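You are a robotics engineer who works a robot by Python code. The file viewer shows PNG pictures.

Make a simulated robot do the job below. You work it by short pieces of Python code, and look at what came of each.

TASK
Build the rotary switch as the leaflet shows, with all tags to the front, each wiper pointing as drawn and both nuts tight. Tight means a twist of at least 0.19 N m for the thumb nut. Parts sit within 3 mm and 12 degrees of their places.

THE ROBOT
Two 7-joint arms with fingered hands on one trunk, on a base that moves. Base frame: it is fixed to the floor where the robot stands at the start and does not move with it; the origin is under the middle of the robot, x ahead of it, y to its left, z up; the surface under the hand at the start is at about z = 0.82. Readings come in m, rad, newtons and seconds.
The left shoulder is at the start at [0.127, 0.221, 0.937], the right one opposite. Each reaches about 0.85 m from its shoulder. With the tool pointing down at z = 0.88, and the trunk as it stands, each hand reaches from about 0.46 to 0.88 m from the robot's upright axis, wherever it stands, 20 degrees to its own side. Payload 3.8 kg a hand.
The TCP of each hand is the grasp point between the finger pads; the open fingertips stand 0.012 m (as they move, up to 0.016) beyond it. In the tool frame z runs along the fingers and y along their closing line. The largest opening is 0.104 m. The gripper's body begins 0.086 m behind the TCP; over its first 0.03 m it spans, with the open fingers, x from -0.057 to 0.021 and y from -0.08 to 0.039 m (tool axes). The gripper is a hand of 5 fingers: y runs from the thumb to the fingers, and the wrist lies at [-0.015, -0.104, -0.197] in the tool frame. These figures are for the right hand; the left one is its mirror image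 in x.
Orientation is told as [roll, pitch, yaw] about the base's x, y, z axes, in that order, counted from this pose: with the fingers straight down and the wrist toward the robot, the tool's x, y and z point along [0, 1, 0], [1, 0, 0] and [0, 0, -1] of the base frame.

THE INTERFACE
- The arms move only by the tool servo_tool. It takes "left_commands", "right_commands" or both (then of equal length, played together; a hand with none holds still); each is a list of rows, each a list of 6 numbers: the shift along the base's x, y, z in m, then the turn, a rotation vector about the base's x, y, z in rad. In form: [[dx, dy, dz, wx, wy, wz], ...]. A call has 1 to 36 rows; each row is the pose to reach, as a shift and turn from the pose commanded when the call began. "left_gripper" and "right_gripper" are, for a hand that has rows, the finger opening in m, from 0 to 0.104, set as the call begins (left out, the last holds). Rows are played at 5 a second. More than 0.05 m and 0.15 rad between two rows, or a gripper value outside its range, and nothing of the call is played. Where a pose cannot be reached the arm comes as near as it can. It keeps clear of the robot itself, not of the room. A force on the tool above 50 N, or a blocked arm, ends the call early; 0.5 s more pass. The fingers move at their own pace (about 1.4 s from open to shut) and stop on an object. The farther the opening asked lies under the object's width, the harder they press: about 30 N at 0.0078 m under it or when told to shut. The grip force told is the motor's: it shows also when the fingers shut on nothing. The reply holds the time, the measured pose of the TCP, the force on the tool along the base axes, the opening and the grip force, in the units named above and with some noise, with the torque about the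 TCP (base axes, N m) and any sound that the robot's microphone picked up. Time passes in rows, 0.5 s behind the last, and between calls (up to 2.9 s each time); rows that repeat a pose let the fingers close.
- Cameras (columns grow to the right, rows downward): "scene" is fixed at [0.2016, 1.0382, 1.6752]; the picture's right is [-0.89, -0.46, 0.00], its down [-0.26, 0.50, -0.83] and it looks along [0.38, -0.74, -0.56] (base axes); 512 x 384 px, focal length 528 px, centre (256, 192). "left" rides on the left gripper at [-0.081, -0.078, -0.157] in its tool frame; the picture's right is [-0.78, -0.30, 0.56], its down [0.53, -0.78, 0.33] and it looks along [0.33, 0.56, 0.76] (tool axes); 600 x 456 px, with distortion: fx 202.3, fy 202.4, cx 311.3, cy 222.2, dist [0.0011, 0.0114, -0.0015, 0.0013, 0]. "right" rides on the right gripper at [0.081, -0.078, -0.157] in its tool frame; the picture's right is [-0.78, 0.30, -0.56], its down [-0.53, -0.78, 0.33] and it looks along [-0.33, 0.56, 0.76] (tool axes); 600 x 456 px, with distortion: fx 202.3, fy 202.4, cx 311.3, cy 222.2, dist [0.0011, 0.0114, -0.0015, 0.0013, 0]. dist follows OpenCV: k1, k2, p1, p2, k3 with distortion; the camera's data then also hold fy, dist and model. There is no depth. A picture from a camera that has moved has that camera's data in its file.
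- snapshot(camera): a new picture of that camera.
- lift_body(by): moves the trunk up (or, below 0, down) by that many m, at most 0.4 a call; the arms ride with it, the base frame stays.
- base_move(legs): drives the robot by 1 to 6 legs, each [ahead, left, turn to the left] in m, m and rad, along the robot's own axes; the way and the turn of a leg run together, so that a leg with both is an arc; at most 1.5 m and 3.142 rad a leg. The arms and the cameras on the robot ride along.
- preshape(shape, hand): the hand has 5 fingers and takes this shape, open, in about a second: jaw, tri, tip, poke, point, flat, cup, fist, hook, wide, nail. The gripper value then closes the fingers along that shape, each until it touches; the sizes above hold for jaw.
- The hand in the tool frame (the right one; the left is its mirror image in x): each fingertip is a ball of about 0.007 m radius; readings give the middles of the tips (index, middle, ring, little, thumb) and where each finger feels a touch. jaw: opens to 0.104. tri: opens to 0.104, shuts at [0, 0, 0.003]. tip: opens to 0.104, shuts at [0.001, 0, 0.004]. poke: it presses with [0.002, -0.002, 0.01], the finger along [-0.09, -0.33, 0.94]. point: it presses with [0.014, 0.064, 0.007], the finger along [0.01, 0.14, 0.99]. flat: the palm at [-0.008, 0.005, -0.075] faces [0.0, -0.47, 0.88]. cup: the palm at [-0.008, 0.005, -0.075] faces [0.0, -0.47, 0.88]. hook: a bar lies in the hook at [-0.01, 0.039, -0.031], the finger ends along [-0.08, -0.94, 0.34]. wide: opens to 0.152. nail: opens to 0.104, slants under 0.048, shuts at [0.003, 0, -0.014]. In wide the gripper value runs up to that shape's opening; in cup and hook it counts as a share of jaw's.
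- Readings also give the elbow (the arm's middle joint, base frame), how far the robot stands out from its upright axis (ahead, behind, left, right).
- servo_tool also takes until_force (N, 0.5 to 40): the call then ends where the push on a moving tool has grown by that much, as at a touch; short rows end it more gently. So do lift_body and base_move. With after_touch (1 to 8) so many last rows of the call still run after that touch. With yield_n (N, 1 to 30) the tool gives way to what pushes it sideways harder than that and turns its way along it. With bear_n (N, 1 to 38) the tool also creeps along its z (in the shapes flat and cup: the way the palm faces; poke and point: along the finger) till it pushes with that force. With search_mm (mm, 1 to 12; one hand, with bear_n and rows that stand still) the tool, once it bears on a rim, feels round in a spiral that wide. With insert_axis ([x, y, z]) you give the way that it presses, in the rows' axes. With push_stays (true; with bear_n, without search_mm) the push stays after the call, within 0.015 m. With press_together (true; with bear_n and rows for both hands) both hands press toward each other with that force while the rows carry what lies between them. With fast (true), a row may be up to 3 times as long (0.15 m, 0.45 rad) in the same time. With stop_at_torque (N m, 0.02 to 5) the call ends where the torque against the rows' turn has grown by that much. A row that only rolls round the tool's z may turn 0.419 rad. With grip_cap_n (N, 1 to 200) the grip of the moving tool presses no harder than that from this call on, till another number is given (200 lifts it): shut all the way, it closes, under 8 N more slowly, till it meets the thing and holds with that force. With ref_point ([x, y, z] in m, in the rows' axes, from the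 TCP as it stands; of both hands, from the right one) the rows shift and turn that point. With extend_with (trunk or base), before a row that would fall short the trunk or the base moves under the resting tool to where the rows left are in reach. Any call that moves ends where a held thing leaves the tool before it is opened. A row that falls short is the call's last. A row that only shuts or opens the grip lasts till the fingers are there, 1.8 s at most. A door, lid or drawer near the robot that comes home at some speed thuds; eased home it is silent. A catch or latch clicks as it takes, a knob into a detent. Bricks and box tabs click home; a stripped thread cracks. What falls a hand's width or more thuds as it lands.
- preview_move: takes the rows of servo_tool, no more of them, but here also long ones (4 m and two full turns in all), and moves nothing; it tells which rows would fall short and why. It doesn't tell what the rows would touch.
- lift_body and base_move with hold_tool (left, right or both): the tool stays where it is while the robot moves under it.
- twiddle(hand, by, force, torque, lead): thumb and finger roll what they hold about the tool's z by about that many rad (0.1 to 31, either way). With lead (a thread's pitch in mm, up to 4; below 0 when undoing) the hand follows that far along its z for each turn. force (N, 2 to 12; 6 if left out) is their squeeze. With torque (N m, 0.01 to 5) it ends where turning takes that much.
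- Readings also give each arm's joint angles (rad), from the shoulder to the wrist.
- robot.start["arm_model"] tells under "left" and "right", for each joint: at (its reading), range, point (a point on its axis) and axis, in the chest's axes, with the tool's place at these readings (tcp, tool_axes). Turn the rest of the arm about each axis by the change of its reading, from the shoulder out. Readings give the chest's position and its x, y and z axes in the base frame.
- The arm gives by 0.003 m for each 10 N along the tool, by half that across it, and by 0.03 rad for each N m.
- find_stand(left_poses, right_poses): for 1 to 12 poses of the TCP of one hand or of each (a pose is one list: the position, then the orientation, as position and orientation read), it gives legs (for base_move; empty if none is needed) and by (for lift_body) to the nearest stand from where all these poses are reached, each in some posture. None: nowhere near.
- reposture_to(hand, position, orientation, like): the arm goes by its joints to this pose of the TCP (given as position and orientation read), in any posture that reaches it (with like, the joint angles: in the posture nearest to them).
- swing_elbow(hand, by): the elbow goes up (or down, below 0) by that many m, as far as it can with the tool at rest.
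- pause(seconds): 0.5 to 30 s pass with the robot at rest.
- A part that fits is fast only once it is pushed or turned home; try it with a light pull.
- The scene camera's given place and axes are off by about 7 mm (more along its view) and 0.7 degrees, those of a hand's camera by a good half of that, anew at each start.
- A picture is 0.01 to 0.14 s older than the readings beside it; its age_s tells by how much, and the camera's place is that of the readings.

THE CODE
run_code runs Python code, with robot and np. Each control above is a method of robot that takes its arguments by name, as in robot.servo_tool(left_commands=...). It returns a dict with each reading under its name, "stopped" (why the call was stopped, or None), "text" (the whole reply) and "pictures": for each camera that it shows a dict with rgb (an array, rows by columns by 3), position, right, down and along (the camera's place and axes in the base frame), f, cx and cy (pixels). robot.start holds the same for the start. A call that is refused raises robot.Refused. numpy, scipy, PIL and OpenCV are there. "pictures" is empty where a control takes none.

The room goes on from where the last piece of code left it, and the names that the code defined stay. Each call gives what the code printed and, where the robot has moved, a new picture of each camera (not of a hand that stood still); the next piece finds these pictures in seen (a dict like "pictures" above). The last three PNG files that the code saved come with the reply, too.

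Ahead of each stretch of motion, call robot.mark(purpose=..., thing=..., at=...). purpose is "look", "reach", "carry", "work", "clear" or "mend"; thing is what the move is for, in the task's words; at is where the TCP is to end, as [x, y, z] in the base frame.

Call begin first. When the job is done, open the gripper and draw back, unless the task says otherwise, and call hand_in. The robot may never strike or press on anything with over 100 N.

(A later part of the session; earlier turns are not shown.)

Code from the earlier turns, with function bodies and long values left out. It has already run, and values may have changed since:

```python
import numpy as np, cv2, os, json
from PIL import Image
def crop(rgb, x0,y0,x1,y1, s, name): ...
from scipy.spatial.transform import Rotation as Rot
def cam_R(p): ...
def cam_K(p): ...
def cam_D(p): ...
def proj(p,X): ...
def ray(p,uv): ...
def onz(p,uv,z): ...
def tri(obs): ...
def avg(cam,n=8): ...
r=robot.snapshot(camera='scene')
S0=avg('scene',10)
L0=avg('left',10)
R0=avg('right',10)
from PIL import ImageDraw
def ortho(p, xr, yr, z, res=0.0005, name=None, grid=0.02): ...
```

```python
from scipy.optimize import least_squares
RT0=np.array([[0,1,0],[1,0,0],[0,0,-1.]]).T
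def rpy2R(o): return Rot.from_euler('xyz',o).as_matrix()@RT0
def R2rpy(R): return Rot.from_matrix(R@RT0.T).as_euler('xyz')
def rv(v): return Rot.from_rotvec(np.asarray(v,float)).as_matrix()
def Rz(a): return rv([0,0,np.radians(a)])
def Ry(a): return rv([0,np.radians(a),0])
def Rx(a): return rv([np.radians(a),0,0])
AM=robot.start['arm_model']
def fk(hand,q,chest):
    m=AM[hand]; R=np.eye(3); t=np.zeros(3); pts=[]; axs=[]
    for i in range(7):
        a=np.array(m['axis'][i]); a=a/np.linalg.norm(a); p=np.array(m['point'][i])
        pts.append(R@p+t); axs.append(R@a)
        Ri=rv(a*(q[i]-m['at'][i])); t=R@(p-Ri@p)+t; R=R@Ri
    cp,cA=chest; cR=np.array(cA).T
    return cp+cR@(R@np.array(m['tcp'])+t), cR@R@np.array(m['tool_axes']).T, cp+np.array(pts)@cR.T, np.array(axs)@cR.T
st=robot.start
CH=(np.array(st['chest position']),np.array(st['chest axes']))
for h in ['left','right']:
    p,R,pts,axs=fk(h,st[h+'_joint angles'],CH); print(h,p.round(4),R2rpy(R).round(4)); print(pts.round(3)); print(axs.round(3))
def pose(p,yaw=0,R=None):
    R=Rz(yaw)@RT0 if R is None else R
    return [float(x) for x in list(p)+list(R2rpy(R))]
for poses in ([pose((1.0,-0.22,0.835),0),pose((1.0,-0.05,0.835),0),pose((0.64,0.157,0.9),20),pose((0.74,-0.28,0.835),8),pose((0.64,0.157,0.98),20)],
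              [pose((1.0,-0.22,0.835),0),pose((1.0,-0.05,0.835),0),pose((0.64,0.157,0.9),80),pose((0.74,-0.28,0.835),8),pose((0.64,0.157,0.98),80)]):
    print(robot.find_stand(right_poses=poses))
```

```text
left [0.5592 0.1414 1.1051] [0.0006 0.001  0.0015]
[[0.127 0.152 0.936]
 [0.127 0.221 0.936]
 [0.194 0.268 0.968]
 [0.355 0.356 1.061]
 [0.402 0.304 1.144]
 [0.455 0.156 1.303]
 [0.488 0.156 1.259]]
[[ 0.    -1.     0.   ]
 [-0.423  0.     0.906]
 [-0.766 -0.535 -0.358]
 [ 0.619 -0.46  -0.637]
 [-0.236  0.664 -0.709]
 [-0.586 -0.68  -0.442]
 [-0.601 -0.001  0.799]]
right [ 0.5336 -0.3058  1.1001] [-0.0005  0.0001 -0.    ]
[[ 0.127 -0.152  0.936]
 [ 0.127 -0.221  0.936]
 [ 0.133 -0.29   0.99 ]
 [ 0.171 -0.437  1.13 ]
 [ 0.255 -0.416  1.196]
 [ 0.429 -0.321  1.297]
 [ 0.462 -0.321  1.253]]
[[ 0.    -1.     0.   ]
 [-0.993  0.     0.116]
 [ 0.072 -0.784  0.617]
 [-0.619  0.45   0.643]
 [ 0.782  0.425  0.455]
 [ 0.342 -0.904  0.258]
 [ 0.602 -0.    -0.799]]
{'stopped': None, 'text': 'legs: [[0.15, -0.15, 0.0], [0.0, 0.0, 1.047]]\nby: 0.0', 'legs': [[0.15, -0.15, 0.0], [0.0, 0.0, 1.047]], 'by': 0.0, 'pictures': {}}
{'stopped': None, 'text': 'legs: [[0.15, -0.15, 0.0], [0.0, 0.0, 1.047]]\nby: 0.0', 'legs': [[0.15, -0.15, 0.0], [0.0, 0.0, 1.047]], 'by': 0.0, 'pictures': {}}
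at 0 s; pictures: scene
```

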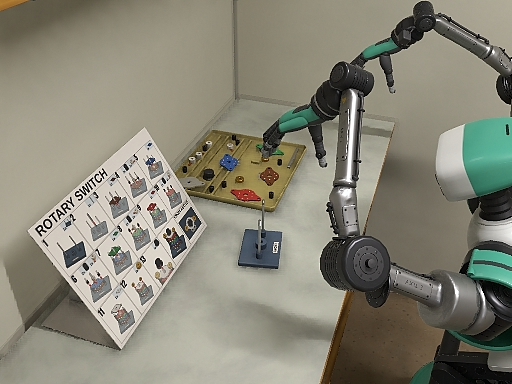

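```python
def _rod(a,t):
    K=np.array([[0,-a[2],a[1]],[a[2],0,-a[0]],[-a[1],a[0],0]]); return np.eye(3)+np.sin(t)*K+(1-np.cos(t))*K@K
_M={h:(np.array(AM[h]['axis'])/np.linalg.norm(AM[h]['axis'],axis=1,keepdims=True),np.array(AM[h]['point']),np.array(AM[h]['at']),np.array(AM[h]['tcp']),np.array(AM[h]['tool_axes']).T,np.array(AM[h]['range'])) for h in AM}
def fk(hand,q,chest):
    A,Pn,at,tcp,TR,rg=_M[hand]; R=np.eye(3); t=np.zeros(3); pts=np.zeros((7,3)); axs=np.zeros((7,3))
    for i in range(7):
        pts[i]=R@Pn[i]+t; axs[i]=R@A[i]
        Ri=_rod(A[i],q[i]-at[i]); t=R@(Pn[i]-Ri@Pn[i])+t; R=R@Ri
    cp,cA=chest; cR=cA.T
    return cp+cR@(R@tcp+t), cR@R@TR, cp+pts@cR.T, axs@cR.T
def logR(R):
    w=np.array([R[2,1]-R[1,2],R[0,2]-R[2,0],R[1,0]-R[0,1]])/2; s=np.linalg.norm(w); c=(np.trace(R)-1)/2
    if s<1e-6: return w if c>0 else Rot.from_matrix(R).as_rotvec()
    return w/s*np.arctan2(s,c)
def ik(hand,p,R,q0,chest,it=60,marg=0.03,center=0.0):
    rg=_M[hand][5]; lo=rg[:,0]+marg; hi=rg[:,1]-marg; q=np.clip(np.array(q0,float),lo,hi)
    for k in range(it):
        pp,RR,pts,axs=fk(hand,q,chest)
        e=np.r_[p-pp,0.3*logR(R@RR.T)]
        if np.linalg.norm(e)<1e-4 and (center==0 or k>8): break
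        J=np.r_[np.cross(axs,pp-pts).T,0.3*axs.T]
        free=np.ones(7)
        for _ in range(3):
            Jf=J*free; Ji=Jf.T@np.linalg.inv(Jf@Jf.T+1e-4*np.eye(6)); dq=Ji@e
            if center and k<it-15:
                u=(q-(lo+hi)/2)/((hi-lo)/2); dq=dq+(np.diag(free)-Ji@Jf)@(-center*u**5)
            bad=((q<=lo+1e-9)&(dq<0))|((q>=hi-1e-9)&(dq>0))
            if not bad.any(): break
            free[bad]=0
        m=np.abs(dq).max()
        if m>0.3: dq*=0.3/m
        q=np.clip(q+dq,lo,hi)
    pp,RR,pts,axs=fk(hand,q,chest)
    return q,np.linalg.norm(np.r_[p-pp,0.3*logR(R@RR.T)]),pts
def chest_at(x,y,h):
    return (np.array([x,y,0])+Rz(h)@np.array([0.0925,0,0.9525]), (Rz(h)@CH[1].T).T)
def yawrange(hand,p,chest,h0=0,pre=np.eye(3),step=10,q0=None):
    q0=np.array(st[hand+'_joint angles']) if q0 is None else q0
    ok=[]
    for y0 in [0,30,-30,60,-60]:
        y0=h0+(y0 if hand=='right' else -y0)
        q,e,_=ik(hand,np.array(p),Rz(y0)@pre@RT0,q0,chest,it=80)
        if e<1e-3: break
    else: return None
    out=[]
    for s in (-1,1):
        qq=q.copy(); y=y0
        while abs(y-y0)<300:
            q2,e,pts=ik(hand,np.array(p),Rz(y+s*step)@pre@RT0,qq,chest,it=30,center=0.2)
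            if e>1e-3: break
            qq=q2;y+=s*step
        out.append(y)
    return out
import time
tg={'asm':(0.64,0.157,0.90),'asmhi':(0.64,0.157,0.98),'far':(1.005,-0.22,0.835),'farL':(0.995,-0.055,0.835),'plate':(0.94,0.0,0.84),'brown':(0.76,-0.15,0.83),'red':(0.775,-0.03,0.83),'green':(0.825,-0.285,0.835),'shaft':(0.74,-0.27,0.83),'blue':(0.9,-0.15,0.84)}
t0=time.time()
for b in [(0,0,0),(0.1,0,0),(0.15,0,0),(0.15,-0.05,10),(0.15,0.05,0),(0.2,0,8)]:
    c=chest_at(*b); print(b)
    for h in ['right','left']:
        print('  ',h,{k:yawrange(h,v,c,b[2]) for k,v in tg.items()})
print(time.time()-t0)
```

```text
(0, 0, 0)
   right {'asm': None, 'asmhi': None, 'far': None, 'farL': None, 'plate': None, 'brown': None, 'red': None, 'green': None, 'shaft': [-50, 60], 'blue': None}
   left {'asm': [-130, 110], 'asmhi': [-110, 90], 'far': None, 'farL': None, 'plate': None, 'brown': None, 'red': [-50, 20], 'green': None, 'shaft': None, 'blue': None}
(0.1, 0, 0)
   right {'asm': None, 'asmhi': None, 'far': None, 'farL': None, 'plate': None, 'brown': [-30, 90], 'red': None, 'green': [-60, 70], 'shaft': [-90, 120], 'blue': None}
   left {'asm': [-170, 130], 'asmhi': [-140, 70], 'far': None, 'farL': None, 'plate': None, 'brown': [-90, 20], 'red': [-110, 70], 'green': None, 'shaft': None, 'blue': None}
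(0.15, 0, 0)
   right {'asm': None, 'asmhi': None, 'far': None, 'farL': None, 'plate': None, 'brown': [-50, 120], 'red': [20, 70], 'green': [-80, 90], 'shaft': [-100, 150], 'blue': [10, 30]}
   left {'asm': [-210, 120], 'asmhi': [-150, 50], 'far': None, 'farL': None, 'plate': [-40, 20], 'brown': [-110, 40], 'red': [-130, 90], 'green': None, 'shaft': [-80, -20], 'blue': None}
(0.15, -0.05, 10)
   right {'asm': None, 'asmhi': None, 'far': None, 'farL': None, 'plate': None, 'brown': [-70, 160], 'red': [-10, 110], 'green': [-100, 130], 'shaft': [-130, 200], 'blue': [-30, 80]}
   left {'asm': [-190, 140], 'asmhi': [-140, 70], 'far': None, 'farL': None, 'plate': None, 'brown': [-100, 30], 'red': [-110, 80], 'green': None, 'shaft': None, 'blue': None}
(0.15, 0.05, 0)
   right {'asm': None, 'asmhi': None, 'far': None, 'farL': None, 'plate': None, 'brown': [-70, 130], 'red': [-10, 90], 'green': [-90, 90], 'shaft': [-120, 140], 'blue': [-20, 50]}
   left {'asm': [-210, 110], 'asmhi': [-160, 60], 'far': None, 'farL': None, 'plate': [-30, 0], 'brown': [-100, 10], 'red': [-120, 70], 'green': None, 'shaft': None, 'blue': None}
(0.2, 0, 8)
   right {'asm': None, 'asmhi': None, 'far': [-42, 48], 'farL': None, 'plate': None, 'brown': [-92, 188], 'red': [-32, 138], 'green': [-132, 148], 'shaft': [-132, 198], 'blue': [-62, 108]}
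   left {'asm': [-212, 108], 'asmhi': [-152, 58], 'far': None, 'farL': None, 'plate': [-52, 28], 'brown': [-112, 18], 'red': [-142, 78], 'green': None, 'shaft': None, 'blue': None}
20.933990001678467
at 0 s; pictures: none, as the robot has not moved
```

```python
qL=np.array(st['left_joint angles']); qR=np.array(st['right_joint angles'])
import itertools
pl,Rl,_,_=fk('left',qL,CH)
for sg in itertools.product([1,-1],repeat=4):
    q=qL*np.array([1,1,sg[0],1,sg[1],sg[2],sg[3]]); p,R,_,_=fk('right',q,CH)
    if np.linalg.norm(p*[1,-1,1]-pl)<0.02: print(sg,p,R2rpy(R)); MIR=np.array([1,1,sg[0],1,sg[1],sg[2],sg[3]])
print('table edge',onz(R0,[(0,281),(150,309),(275,335),(365,353)],0.82),onz(L0,[(600,312),(450,388),(320,452)],0.82))
print('base',onz(R0,[(95,385),(117,412),(60,378)],0.1),onz(R0,[(85,400),(60,378),(0,371)],0.25),onz(L0,[(480,402),(462,428),(520,397)],0.1), 'crate',onz(L0,[(375,445),(430,430),(445,452)],0.2))
crop(S0['rgb'],300,100,512,384,4,'a.png')
crop(R0['rgb'],0,260,300,456,4,'b.png')
crop(L0['rgb'],300,280,600,456,4,'c.png')
print(proj(S0,[[0.09,0,0.95],[0.2,0,0.82],[0.25,0,0.82],[0.2,0.15,0.82],[0,0,0.82],[0.127,0.221,0.937]]))
```

```text
(1, 1, 1, 1) [ 0.55918352 -0.14104214  1.10510896] [-0.00070146  0.00089411 -0.00147621]
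table edge [[ 0.43150196 -0.05113325  0.82      ]
 [ 0.45235657 -0.20506533  0.82      ]
 [ 0.48505638 -0.42856509  0.82      ]
 [ 0.52610647 -0.68914981  0.82      ]] [[ 0.43420423 -0.07063094  0.82      ]
 [ 0.39563357  0.13649519  0.82      ]
 [ 0.3570453   0.40362194  0.82      ]]
base [[ 0.19465425 -0.18186674  0.1       ]
 [ 0.14158493 -0.29204265  0.1       ]
 [ 0.19662542 -0.08502907  0.1       ]] [[ 0.19604924 -0.19066933  0.25      ]
 [ 0.23027207 -0.10293826  0.25      ]
 [ 0.22715856  0.01169998  0.25      ]] [[0.20250623 0.18901185 0.1       ]
 [0.14715613 0.29447635 0.1       ]
 [0.19723974 0.06579718 0.1       ]] crate [[0.17166906 0.61241061 0.2       ]
 [0.18357468 0.37997222 0.2       ]
 [0.12988917 0.36524179 0.2       ]]
[[524.12774895 243.05572722]
 [457.91437052 271.94840761]
 [436.31477044 265.38137373]
 [445.64885461 314.63524069]
 [551.30386583 300.34208052]
 [490.93533853 310.02388064]]
at 0 s; pictures: a.png, b.png, c.png
```

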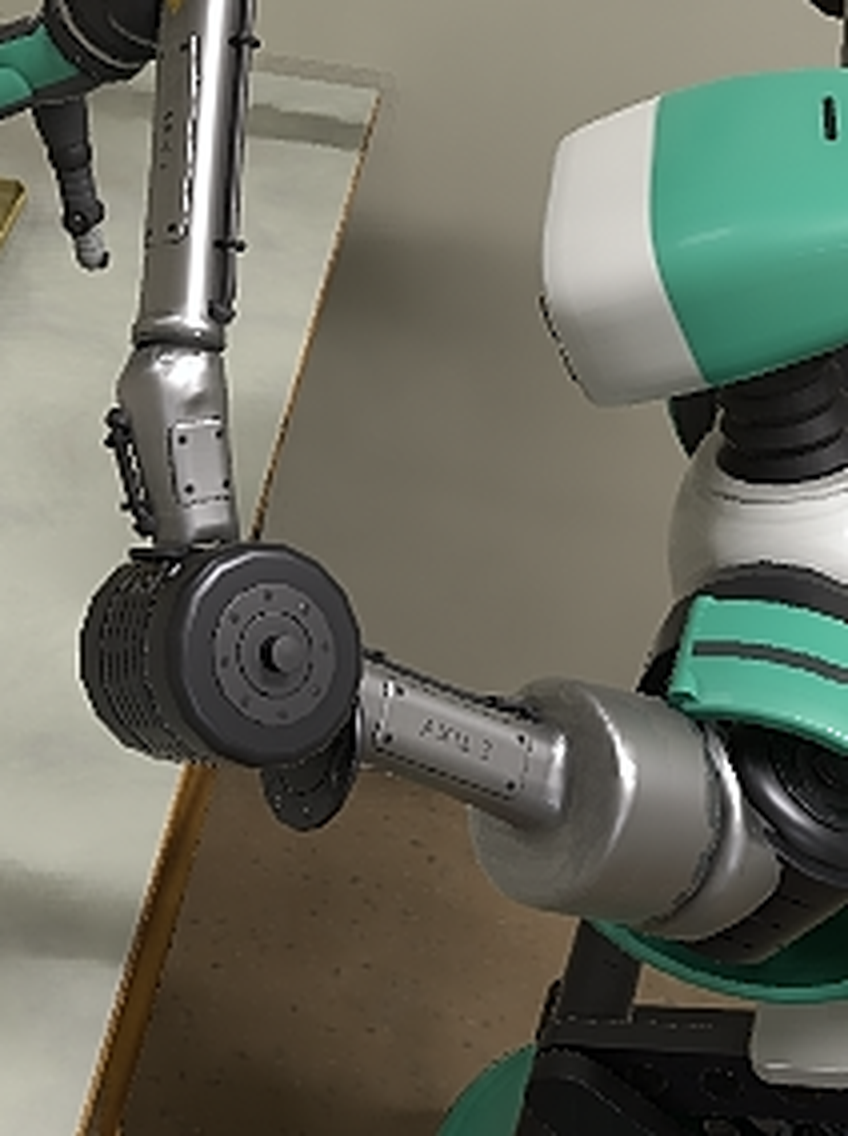

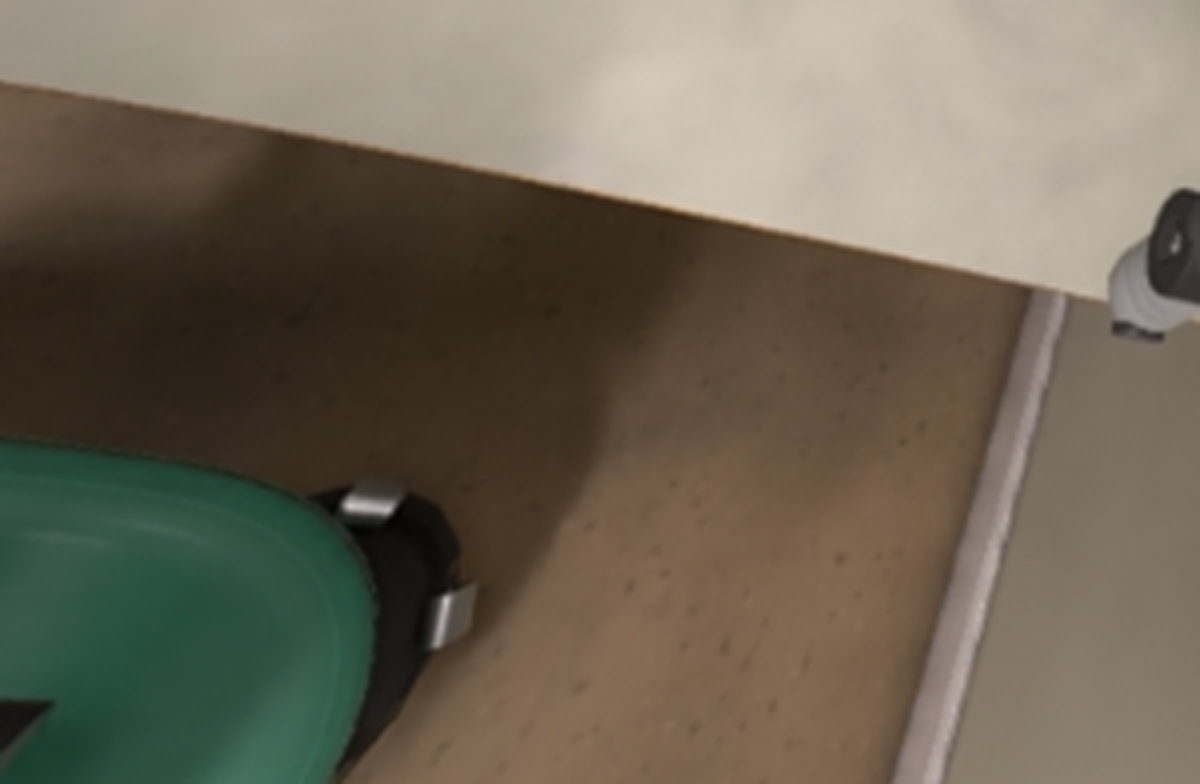

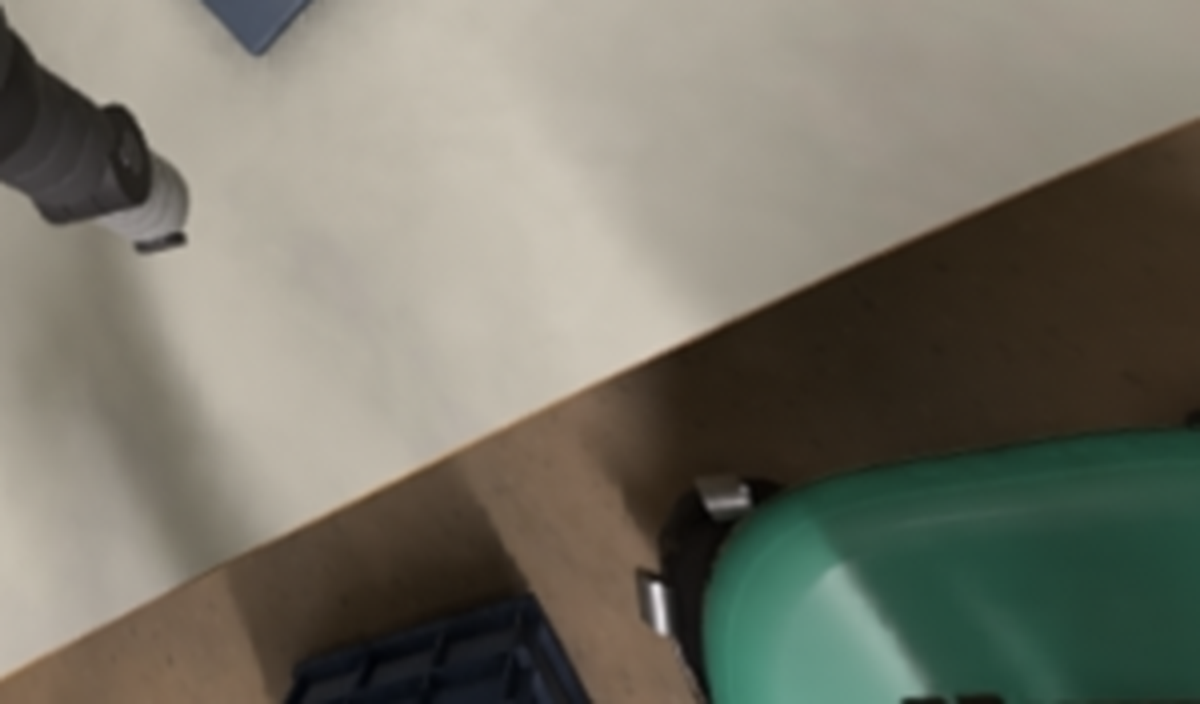

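```python
t0=time.time()
tg={'asm':(0.64,0.157,0.86),'asmhi':(0.64,0.157,0.98),'far':(1.005,-0.22,0.835),'farL':(0.995,-0.055,0.835),'plate':(0.94,0.0,0.84),'brown':(0.76,-0.15,0.83),'red':(0.775,-0.03,0.83),'green':(0.825,-0.285,0.835),'shaft':(0.74,-0.27,0.83),'blue':(0.9,-0.15,0.84)}
for b in [(0.2,0,8),(0.24,0,8),(0.22,0.06,8),(0.22,0.0,20),(0.22,-0.05,30),(0.22,0.12,8),(0.22,0.08,15)]:
    c=chest_at(*b); print(b)
    for h in ['right','left']:
        print('  ',h,{k:yawrange(h,v,c,b[2],q0=qL) for k,v in tg.items() if h=='right' or k in('asm','asmhi','plate','red','farL')})
print(time.time()-t0)
```

```text
(0.2, 0, 8)
   right {'asm': [-92, 218], 'asmhi': [-42, 178], 'far': [-72, 58], 'farL': [-52, 68], 'plate': [-72, 88], 'brown': [-122, 208], 'red': [-122, 218], 'green': [-132, 148], 'shaft': [-122, 198], 'blue': [-112, 118]}
   left {'asm': [-222, 108], 'asmhi': [-152, 58], 'farL': None, 'plate': [-52, 28], 'red': [-142, 78]}
(0.24, 0, 8)
   right {'asm': [-92, 248], 'asmhi': [-32, 188], 'far': [-92, 78], 'farL': [-72, 88], 'plate': [-92, 118], 'brown': [-112, 218], 'red': [-122, 228], 'green': [-142, 158], 'shaft': [-62, 188], 'blue': [-122, 148]}
   left {'asm': [28, 98], 'asmhi': [-162, 48], 'farL': [-22, -22], 'plate': [-72, 48], 'red': [-172, 88]}
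(0.22, 0.06, 8)
   right {'asm': [-92, 248], 'asmhi': [-42, 188], 'far': [-92, 58], 'farL': [-72, 78], 'plate': [-92, 108], 'brown': [-122, 208], 'red': [-122, 218], 'green': [-132, 138], 'shaft': [-62, 158], 'blue': [-122, 128]}
   left {'asm': [-232, 98], 'asmhi': [-162, 58], 'farL': None, 'plate': [-52, 8], 'red': [-132, 48]}
(0.22, 0.0, 20)
   right {'asm': [-80, 260], 'asmhi': [-30, 190], 'far': [-110, 80], 'farL': [-90, 100], 'plate': [-100, 130], 'brown': [10, 220], 'red': [-110, 230], 'green': [-160, 140], 'shaft': [-10, 200], 'blue': [-120, 150]}
   left {'asm': [-220, 120], 'asmhi': [-150, 70], 'farL': None, 'plate': None, 'red': [-110, 40]}
(0.22, -0.05, 30)
   right {'asm': [-80, 260], 'asmhi': [-20, 200], 'far': [-110, 100], 'farL': [-100, 110], 'plate': [-100, 140], 'brown': [40, 170], 'red': [-90, 240], 'green': [-150, 190], 'shaft': [20, 210], 'blue': [-100, 160]}
   left {'asm': [-200, 140], 'asmhi': [-140, 90], 'farL': None, 'plate': None, 'red': [-90, 20]}
(0.22, 0.12, 8)
   right {'asm': [-82, 258], 'asmhi': [-32, 188], 'far': [-92, 48], 'farL': [-82, 78], 'plate': [-102, 108], 'brown': [-122, 198], 'red': [-122, 218], 'green': [-122, 118], 'shaft': [-162, 128], 'blue': [-122, 118]}
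   left {'asm': [-242, 98], 'asmhi': [-172, 58], 'farL': None, 'plate': None, 'red': [-112, 18]}
(0.22, 0.08, 15)
   right {'asm': [-75, 255], 'asmhi': [-35, 195], 'far': [-105, 65], 'farL': [-95, 85], 'plate': [-105, 125], 'brown': [-55, 175], 'red': [-115, 225], 'green': [-65, 125], 'shaft': [-155, 185], 'blue': [-125, 135]}
   left {'asm': [-225, 115], 'asmhi': [-165, 65], 'farL': None, 'plate': None, 'red': [-105, 15]}
20.957979679107666
at 0 s; pictures: none, as the robot has not moved
```

```python
def ony(p,uv,y):
    d=ray(p,uv); t=(y-p['position'][1])/d[:,1]; return np.squeeze(p['position']+d*t[:,None])
print('head',ony(S0,[(440,136),(436,175),(448,200)],0.0), ony(S0,[(468,230),(450,332),(470,347),(437,355)],0.08))
def test_stand(b,hand,p,R):
    Rb=Rz(b[2]); pl=Rb.T@(np.array(p)-[b[0],b[1],0]); Rl=Rb.T@R
    r=robot.find_stand(**{hand+'_poses':[pose(pl,R=Rl)]})
    return (r.get('legs')==[] and abs(r.get('by') or 0)<1e-6), r['text'].replace('\n',' ')
t0=time.time()
for b in [(0.22,0,20),(0.2,-0.12,35)]:
    for z in (0.87,0.97):
        print(b,z,[(y,test_stand(b,'right',(0.64,0.157,z),Rz(y)@RT0)) for y in (20,65,110,155,200)], round(time.time()-t0))
```

```text
head [[0.30582563 0.         1.15563582]
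 [0.29644073 0.         1.06254967]
 [0.2602192  0.         1.00794268]] [[0.20393706 0.08       1.00059427]
 [0.18020833 0.08       0.70357932]
 [0.12950226 0.08       0.67838218]
 [0.19315539 0.08       0.61320525]]
(0.22, 0, 20) 0.87 [(20, (True, 'legs: [] by: 0.0')), (65, (True, 'legs: [] by: 0.0')), (110, (True, 'legs: [] by: 0.0')), (155, (True, 'legs: [] by: 0.0')), (200, (False, 'legs: [[0.075, 0.0, 0.0]] by: 0.0'))] 1
(0.22, 0, 20) 0.97 [(20, (True, 'legs: [] by: 0.0')), (65, (True, 'legs: [] by: 0.0')), (110, (True, 'legs: [] by: 0.0')), (155, (True, 'legs: [] by: 0.0')), (200, (False, 'legs: [[0.075, 0.0, 0.0]] by: 0.0'))] 3
(0.2, -0.12, 35) 0.87 [(20, (True, 'legs: [] by: 0.0')), (65, (True, 'legs: [] by: 0.0')), (110, (True, 'legs: [] by: 0.0')), (155, (True, 'legs: [] by: 0.0')), (200, (False, 'legs: [[0.075, 0.0, 0.0]] by: 0.0'))] 5
(0.2, -0.12, 35) 0.97 [(20, (True, 'legs: [] by: 0.0')), (65, (True, 'legs: [] by: 0.0')), (110, (True, 'legs: [] by: 0.0')), (155, (False, 'legs: [[0.075, 0.0, 0.0]] by: 0.0')), (200, (False, 'legs: [[0.075, 0.075, 0.0]] by: 0.0'))] 6
at 0 s; pictures: scene
```

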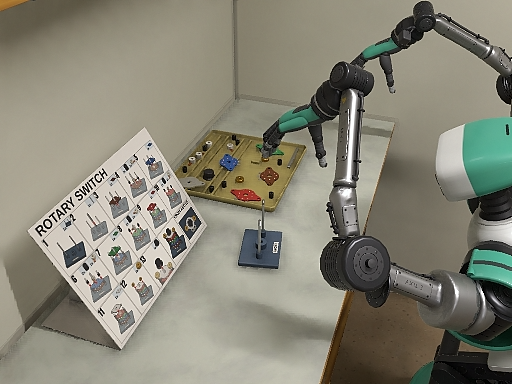

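```python
My=np.diag([1,-1,1.]); Mx=np.diag([-1,1,1.])
pL0=np.array(st['left_position']); RL0=rpy2R(st['left_orientation'])
def prev_mirror(b,poses):
    Rb=Rz(b[2]); rows=[]
    for p,R in poses:
        pl=My@(Rb.T@(np.array(p)-[b[0],b[1],0])); Rl=My@(Rb.T@R)@Mx
        rows.append([float(x) for x in np.r_[pl-pL0,logR(Rl@RL0.T)]])
    r=robot.preview_move(left_commands=rows); return r
for b in [(0.22,0,20),(0.2,-0.12,35)]:
    for z in (0.87,0.97):
        r=prev_mirror(b,[((0.64,0.157,z),Rz(y)@RT0) for y in (80,65,50,35,20,5,-10)])
        print(b,z,'down',r['text'])
        r=prev_mirror(b,[((0.64,0.157,z),Rz(y)@RT0) for y in (80,95,110,125,140,155,170,185,200)])
        print(b,z,'up',r['text'])
```

```text
(0.22, 0, 20) 0.87 down every row is in reach
left fingertips at the last pose, as now bent (base frame): [[0.503, 0.021, 0.867], [0.495, 0.036, 0.866], [0.487, 0.051, 0.87], [0.477, 0.063, 0.889], [0.398, -0.032, 0.868]]
(0.22, 0, 20) 0.87 up every row is in reach
left fingertips at the last pose, as now bent (base frame): [[0.391, 0.003, 0.867], [0.39, -0.014, 0.866], [0.389, -0.031, 0.87], [0.392, -0.046, 0.889], [0.508, -0.003, 0.868]]
(0.22, 0, 20) 0.97 down every row is in reach
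left fingertips at the last pose, as now bent (base frame): [[0.503, 0.021, 0.967], [0.495, 0.036, 0.966], [0.487, 0.051, 0.97], [0.477, 0.063, 0.989], [0.398, -0.032, 0.968]]
(0.22, 0, 20) 0.97 up every row is in reach
left fingertips at the last pose, as now bent (base frame): [[0.391, 0.003, 0.967], [0.39, -0.014, 0.966], [0.389, -0.031, 0.97], [0.392, -0.046, 0.989], [0.508, -0.003, 0.968]]
(0.2, -0.12, 35) 0.87 down every row is in reach
left fingertips at the last pose, as now bent (base frame): [[0.565, 0.063, 0.867], [0.554, 0.076, 0.866], [0.543, 0.089, 0.87], [0.53, 0.097, 0.889], [0.479, -0.015, 0.868]]
(0.2, -0.12, 35) 0.87 up every row is in reach
left fingertips at the last pose, as now bent (base frame): [[0.463, 0.017, 0.867], [0.466, 0.001, 0.866], [0.47, -0.016, 0.87], [0.476, -0.03, 0.889], [0.577, 0.042, 0.868]]
(0.2, -0.12, 35) 0.97 down every row is in reach
left fingertips at the last pose, as now bent (base frame): [[0.565, 0.063, 0.967], [0.554, 0.076, 0.966], [0.543, 0.089, 0.97], [0.53, 0.097, 0.989], [0.479, -0.015, 0.968]]
(0.2, -0.12, 35) 0.97 up every row is in reach
left fingertips at the last pose, as now bent (base frame): [[0.463, 0.017, 0.967], [0.466, 0.001, 0.966], [0.47, -0.016, 0.97], [0.476, -0.03, 0.989], [0.577, 0.042, 0.968]]
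at 0 s; pictures: scene
```

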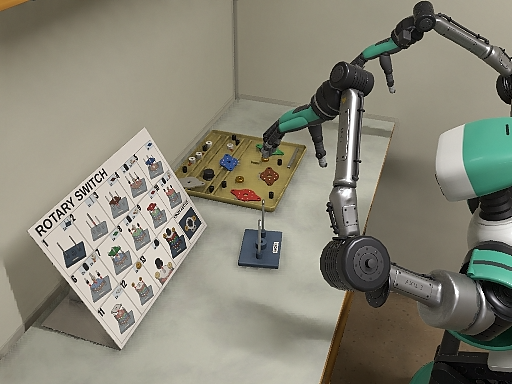

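```python
for z in (0.87,0.97):
  for yw in (0,45,90):
    r=prev_mirror((0,0,0),[((x,0.0,z),Rz(yw)@RT0) for x in (0.55,0.5,0.47,0.44,0.41,0.38,0.35,0.32,0.29,0.26)])
    print(z,yw,r['text'].split('\nleft finger')[0]); 
print(r.keys())
```

```text
0.87 0 left hand would fall short: row 5, 6, 7, 8, 9, 10 (row 5: the arm would meet the robot's body; short by 0.009 m and 0.0 rad; the last pose is in reach with the trunk moved by 0.25 m; with extend_with the robot looks for a place from which the rows are in reach)
0.87 45 left hand would fall short: row 7, 8, 9, 10 (row 7: the arm would meet the robot's body; short by 0.012 m and 0.0 rad; the last pose is in reach with the trunk moved by 0.25 m; with extend_with the robot looks for a place from which the rows are in reach)
0.87 90 left hand would fall short: row 10 (row 10: joint 4 at its end (1 is at the shoulder); short by 0.03 m and 0.0 rad; the last pose is in reach with the trunk moved by 0.15 m; with extend_with the robot looks for a place from which the rows are in reach)
0.97 0 left hand would fall short: row 5, 6, 7, 8, 9, 10 (row 5: the arm would meet the robot's body; short by 0.013 m and 0.0 rad; the last pose is in reach with the trunk moved by 0.3 m; with extend_with the robot looks for a place from which the rows are in reach)
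0.97 45 left hand would fall short: row 7, 8, 9, 10 (row 7: the arm would meet the robot's body; short by 0.029 m and 0.0 rad; the last pose is in reach with the trunk moved by 0.3 m; with extend_with the robot looks for a place from which the rows are in reach)
0.97 90 left hand would fall short: row 9, 10 (row 9: the arm would meet the robot's body; short by 0.02 m and 0.0 rad; the last pose is in reach with the trunk moved by 0.05 m; with extend_with the robot looks for a place from which the rows are in reach)
dict_keys(['stopped', 'text', 'left hand would fall short', 'left fingertips at the last pose, as now bent (base frame)', 'pictures'])
at 0 s; pictures: scene
```

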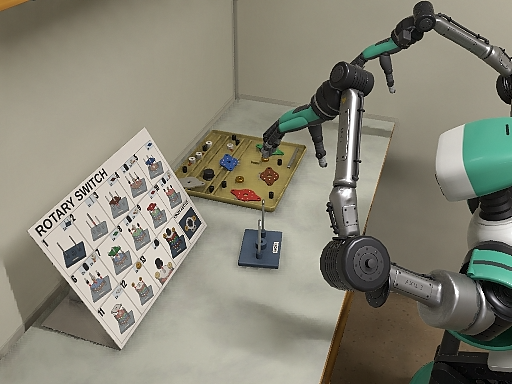

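```python
def lean(yaw,a):  # a>0: wrist leans to the little-finger side (right hand)
    return Rz(yaw)@Rx(a)@RT0
print(lean(0,45))
def short(r): return r['text'].split('\nleft finger')[0].split('\nright finger')[0][:230]
for b in [(0.18,-0.02,22),(0.17,0.03,18)]:
    print(b)
    print(' shaft',short(prev_mirror(b,[((0.76,-0.15,1.0),lean(20,0)),((0.735,-0.24,0.9),lean(8,-20))]+[((0.735,-0.24,0.83),lean(8,a)) for a in (-20,-30,-40,-45,-10,0)])))
    for y in (19,109):
        print(' place',y,short(prev_mirror(b,[((0.64,0.157,1.0),lean(y,20))]+[((0.64,0.157,z),lean(y,a)) for a in (45,55,65,75,90) for z in (0.97,0.93)])))
    for p in [(1.005,-0.22,0.835),(0.995,-0.055,0.835),(0.995,-0.11,0.835),(0.94,0,0.84)]:
        print(' far',p,short(prev_mirror(b,[(p,lean(y,0)) for y in (20,40,60,80,100)])), '|', short(prev_mirror(b,[(p,lean(y,0)) for y in (0,-20,-40,-60,-80)])))
    p=(0.76,-0.15,0.83); print(' brown',short(prev_mirror(b,[(p,lean(y,0)) for y in (30,60,90,120,150,180,207)])),'|',short(prev_mirror(b,[(p,lean(y,0)) for y in (30,0,-30,-63)])))
```

```text
[[ 0.          1.          0.        ]
 [ 0.70710678  0.          0.70710678]
 [ 0.70710678  0.         -0.70710678]]
(0.18, -0.02, 22)
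 shaft left hand would fall short: row 5, 6 (row 5: joint 4 at its end (1 is at the shoulder); short by 0.002 m and 0.087 rad; another posture of the arm reaches the last pose; with extend_with the robot looks for a place from which the 
 place 19 every row is in reach
 place 109 every row is in reach
 far (1.005, -0.22, 0.835) left hand would fall short: row 4, 5 (row 4: the arm is stretched; short by 0.0 m and 0.244 rad; no clear posture reaches the last pose from here; it does with the base 0.2 m ahead and 0.0 to the left; with extend_with the robot l | every row is in reach
 far (0.995, -0.055, 0.835) left hand would fall short: row 5 (row 5: the arm is stretched; short by 0.001 m and 0.314 rad; no clear posture reaches the last pose from here; it does with the base 0.1 m ahead and 0.0 to the left; it does with the tool turned  | left hand would fall short: row 5 (row 5: the arm is stretched; short by 0.001 m and 0.07 rad; the last pose is in reach with the trunk moved by -0.05 m; with extend_with the robot looks for a place from which the rows are in reac
 far (0.995, -0.11, 0.835) left hand would fall short: row 5 (row 5: the arm is stretched; short by 0.0 m and 0.314 rad; no clear posture reaches the last pose from here; it does with the base 0.1 m ahead and 0.0 to the left; it does with the tool turned by | every row is in reach
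 far (0.94, 0, 0.84) every row is in reach | every row is in reach
 brown left hand would fall short: row 7 (row 7: joint 1, 3, 7 at its end (1 is at the shoulder); short by 0.001 m and 0.593 rad; another posture of the arm reaches the last pose; with extend_with the robot looks for a place from which t | every row is in reach
(0.17, 0.03, 18)
 shaft every row is in reach
 place 19 every row is in reach
 place 109 every row is in reach
 far (1.005, -0.22, 0.835) left hand would fall short: row 3, 4, 5 (row 3: the arm is stretched; short by 0.001 m and 0.175 rad; no clear posture reaches the last pose from here; it does with the base 0.2 m ahead and 0.0 to the left; with extend_with the ro | every row is in reach
 far (0.995, -0.055, 0.835) left hand would fall short: row 4, 5 (row 4: the arm is stretched; short by 0.001 m and 0.175 rad; no clear posture reaches the last pose from here; it does with the base 0.2 m ahead and 0.0 to the left; it does with the tool turn | left hand would fall short: row 5 (row 5: the arm is stretched; short by 0.003 m and 0.14 rad; no clear posture reaches the last pose from here; it does with the base 0.1 m ahead and 0.0 to the left; it does with the tool turned b
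 far (0.995, -0.11, 0.835) left hand would fall short: row 4, 5 (row 4: the arm is stretched; short by 0.002 m and 0.209 rad; no clear posture reaches the last pose from here; it does with the base 0.2 m ahead and 0.0 to the left; with extend_with the robot | every row is in reach
 far (0.94, 0, 0.84) every row is in reach | every row is in reach
 brown left hand would fall short: row 7 (row 7: joint 3, 7 at its end (1 is at the shoulder); short by 0.001 m and 0.436 rad; another posture of the arm reaches the last pose; with extend_with the robot looks for a place from which the  | every row is in reach
at 0 s; pictures: scene
```

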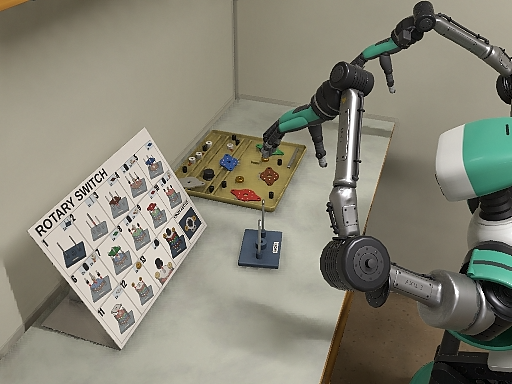

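```python
import re
def first_short(r):
    m=re.search(r'fall short: row (\d+)',r['text']); return int(m.group(1)) if m else None
for b in [(0.175,0.0,16),(0.18,0.01,16),(0.19,0.01,14),(0.2,0.01,12),(0.21,0.0,10)]:
    print(b,end=' ')
    A=(-20,-30,-35,-40,-45,-50); k=first_short(prev_mirror(b,[((0.76,-0.15,1.0),lean(20,0)),((0.735,-0.24,0.9),lean(8,-20))]+[((0.735,-0.24,0.83),lean(8,a)) for a in A]))
    print('shaft fails at',A[k-3] if k else None,end=' ')
    for p in [(1.005,-0.22,0.84),(0.995,-0.055,0.835),(0.995,-0.11,0.84)]:
        Y=(20,30,40,50,60,70,80); k=first_short(prev_mirror(b,[(p,lean(y,0)) for y in Y])); print('far',Y[k-1] if k else None,end=' ')
    for z in (0.88,0.97):
        Y=(60,40,20,10,0,-10,-20,-30,-40); k=first_short(prev_mirror(b,[((0.64,0.157,z),lean(y,0)) for y in Y])); print('asm',Y[k-1] if k else None,end=' ')
        Y=(80,120,150,170,180,190,200,210); k=first_short(prev_mirror(b,[((0.64,0.157,z),lean(y,0)) for y in Y])); print(Y[k-1] if k else None,end=' ')
    print()
print('stud tops',tri([(S0,(170+560/6,120+480/6)),(L0,(320+162/4,10+862/4))]),tri([(S0,(170+538/6,120+598/6)),(L0,(320+45/4,10+1000/4))]))
print('socket',tri([(S0,(170+548/6,120+732/6)),(L0,(320+178/4,10+978/4))]))
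print('corner',tri([(S0,(170+672/6,120+675/6)),(L0,(320+343/4,10+953/4))]))
```

```text
(0.175, 0.0, 16) shaft fails at None far 60 far 80 far 80 asm None 200 asm None 200 
(0.18, 0.01, 16) shaft fails at None far 60 far 80 far 80 asm None 200 asm None 200 
(0.19, 0.01, 14) shaft fails at None far 70 far 80 far 80 asm None 200 asm None 200 
(0.2, 0.01, 12) shaft fails at None far 70 far 80 far 80 asm None 200 asm None 200 
(0.21, 0.0, 10) shaft fails at None far 70 far None far None asm None 200 asm None 200 
stud tops (array([0.65105835, 0.114475  , 0.9494395 ]), [array([2.2, 1.5]), array([-2.2, -2.9])]) (array([0.62305351, 0.18836145, 0.95050121]), [array([2.4, 1.5]), array([-2.2, -3. ])])
socket (array([0.6368871 , 0.1524252 , 0.85456771]), [array([2. , 1.1]), array([-1.7, -2.2])])
corner (array([0.61439125, 0.07771474, 0.83900585]), [array([2.5, 1.1]), array([-2.6, -2.7])])
at 0 s; pictures: scene
```

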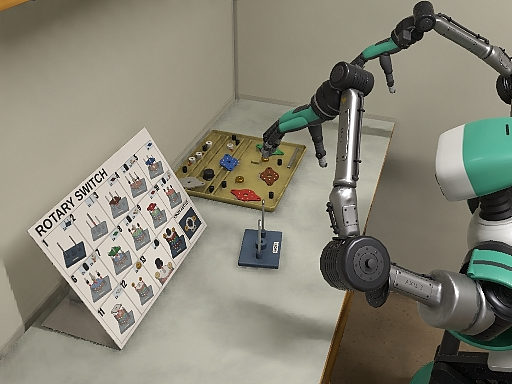

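```python
LOG=[]
def show(r,hands=('left','right')):
    print('stopped:',r.get('stopped'),' t',r.get('t'))
    for h in hands:
        if h+'_position' in r:
            print(h,'p',r[h+'_position'],'rpy',np.degrees(r[h+'_orientation']).round(1),'F',r.get(h+'_wrist_force'),'T',r.get(h+'_torque'),'w',r.get(h+'_width'),'g',r.get(h+'_grasp_force'))
    known=('left_','right_','stopped','text','t','pictures','trunk','robot x','stands','chest')
    for k,v in r.items():
        if not (k=='t' or k.startswith(tuple(x for x in known if x!='t'))) or 'touch' in k: print('  ',k,':',v)
robot.mark(purpose='reach',thing='the parts in the tray and the switch base',at=[0.775,-0.19,1.10])
r=robot.base_move(legs=[[0.189,-0.02,0.209]]); LOG.append(r)
print(r['text'])
```

```text
t: 6.1
left_position: [0.69, 0.2356, 1.1058]
left_orientation: [0.0, 0.002, 0.177]
left_wrist_force: [0.2, -0.1, -1.1]
left_torque: [0.0, 0.01, -0.05]
left_width: 0.1037
left_grasp_force: 0.1
left_shape: jaw
left_fingertips: [[-0.0062, 0.058, 0.0032], [0.0104, 0.0596, 0.0034], [0.0273, 0.0598, -0.0004], [0.0433, 0.0573, -0.0187], [-0.0002, -0.0596, 0.0019]]
left_joint angles: [2.436, 0.564, -0.995, 1.491, 1.337, -2.011, 0.824]
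left_elbow: [0.4488, 0.4116, 1.0624]
right_position: [0.7428, -0.2092, 1.1]
right_orientation: [0.0, 0.0, 0.178]
right_wrist_force: [0.0, -0.2, 0.3]
right_torque: [-0.04, -0.01, 0.01]
right_width: 0.1039
right_grasp_force: 0.1
right_shape: jaw
right_fingertips: [[0.0065, 0.0582, 0.0032], [-0.0107, 0.0595, 0.0036], [-0.0278, 0.0586, 0.0], [-0.0427, 0.0564, -0.019], [-0.0003, -0.0593, 0.0017]]
right_joint angles: [0.312, 2.241, 0.761, 1.567, 2.04, -1.464, 0.442]
right_elbow: [0.409, -0.4016, 1.1295]
trunk travel left (down, up): [-0.05, 0.406]
robot x, y, heading: [0.1634, -0.0065, 0.181]
stands out: [0.636, 0.354, 0.436, 0.515]
chest position: [0.2525, 0.0137, 0.9527]
chest axes: [[0.8952, 0.1614, -0.4153], [-0.1775, 0.9841, 0.0], [0.4088, 0.0737, 0.9097]]
stops so far: 1
stopped in leg 1: the robot was blocked (the scanner: something stands in the base's way); the commanded pose is now the measured one
at 6 s; pictures: scene, right, left
```

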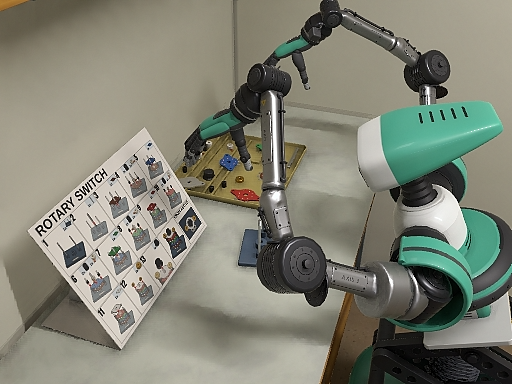

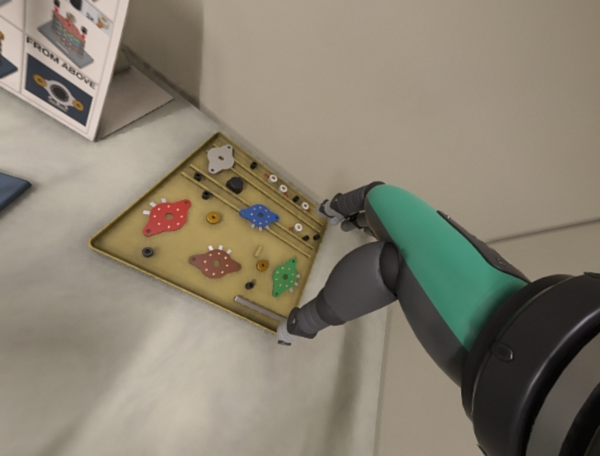

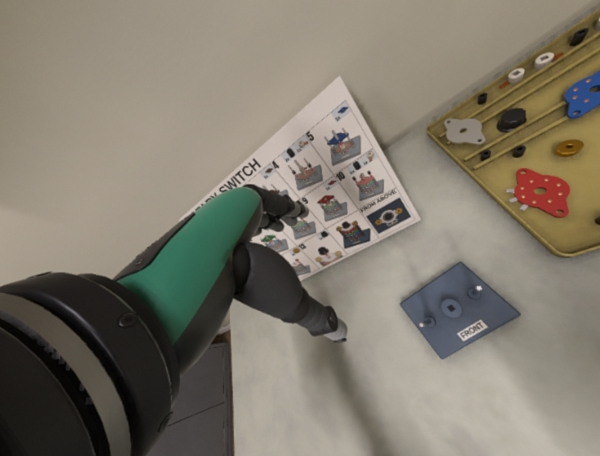

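```python
S1=avg('scene',6); L1=avg('left',10); R1=avg('right',10)
r=LOG[-1]
CH1=(np.array(r['chest position']),np.array(r['chest axes']))
hd=np.degrees(np.arctan2(CH1[1][0][1],CH1[1][0][0])); B1=CH1[0]-Rz(hd)@np.array([0.0905,0.0002,0.9525]); print(hd,B1)
pL1=np.array(r['left_position']); RL1=rpy2R(r['left_orientation'])
def prev_mirror1(poses):
    Rb=Rz(hd); Mw=Rb@My@Rb.T; o=np.array([B1[0],B1[1],0]); rows=[]
    for p,R in poses:
        pl=o+Mw@(np.array(p)-o); Rl=Mw@R@Mx
        rows.append([float(x) for x in np.r_[pl-pL1,logR(Rl@RL1.T)]])
    return robot.preview_move(left_commands=rows)
for p in [(1.005,-0.22,0.84),(0.995,-0.055,0.835),(0.995,-0.11,0.84),(0.96,-0.3,0.835),(0.94,0,0.84)]:
    Y=(0,10,20,30,40,50,60,70,80,90,100); k=first_short(prev_mirror1([(p,lean(y,0)) for y in Y])); print(p,Y[k-1] if k else None,end=' ')
    Y=(0,-10,-20,-30,-40,-50,-60,-70,-80,-90); k=first_short(prev_mirror1([(p,lean(y,0)) for y in Y])); print(Y[k-1] if k else None)
for z in (0.86,0.97):
    Y=(60,40,20,10,0,-10,-20,-30,-40,-50,-60,-70); k=first_short(prev_mirror1([((0.64,0.157,z),lean(y,0)) for y in Y])); print('asm',Y[k-1] if k else None,end=' ')
    Y=(80,120,150,160,170,180,190,200,210); k=first_short(prev_mirror1([((0.64,0.157,z),lean(y,0)) for y in Y])); print(Y[k-1] if k else None)
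crop(R1['rgb'],80,120,340,350,4,'a.png')
crop(L1['rgb'],240,70,430,280,5,'b.png')
crop(L1['rgb'],390,240,540,370,7,'c.png')
```

```text
10.220339480615715 [ 0.16347148 -0.00255461  0.0002    ]
(1.005, -0.22, 0.84) 50 -70
(0.995, -0.055, 0.835) 60 -50
(0.995, -0.11, 0.84) 60 -60
(0.96, -0.3, 0.835) 60 None
(0.94, 0, 0.84) 90 -70
asm None 200
asm -60 180
at 6 s; pictures: scene, a.png, b.png, c.png
```

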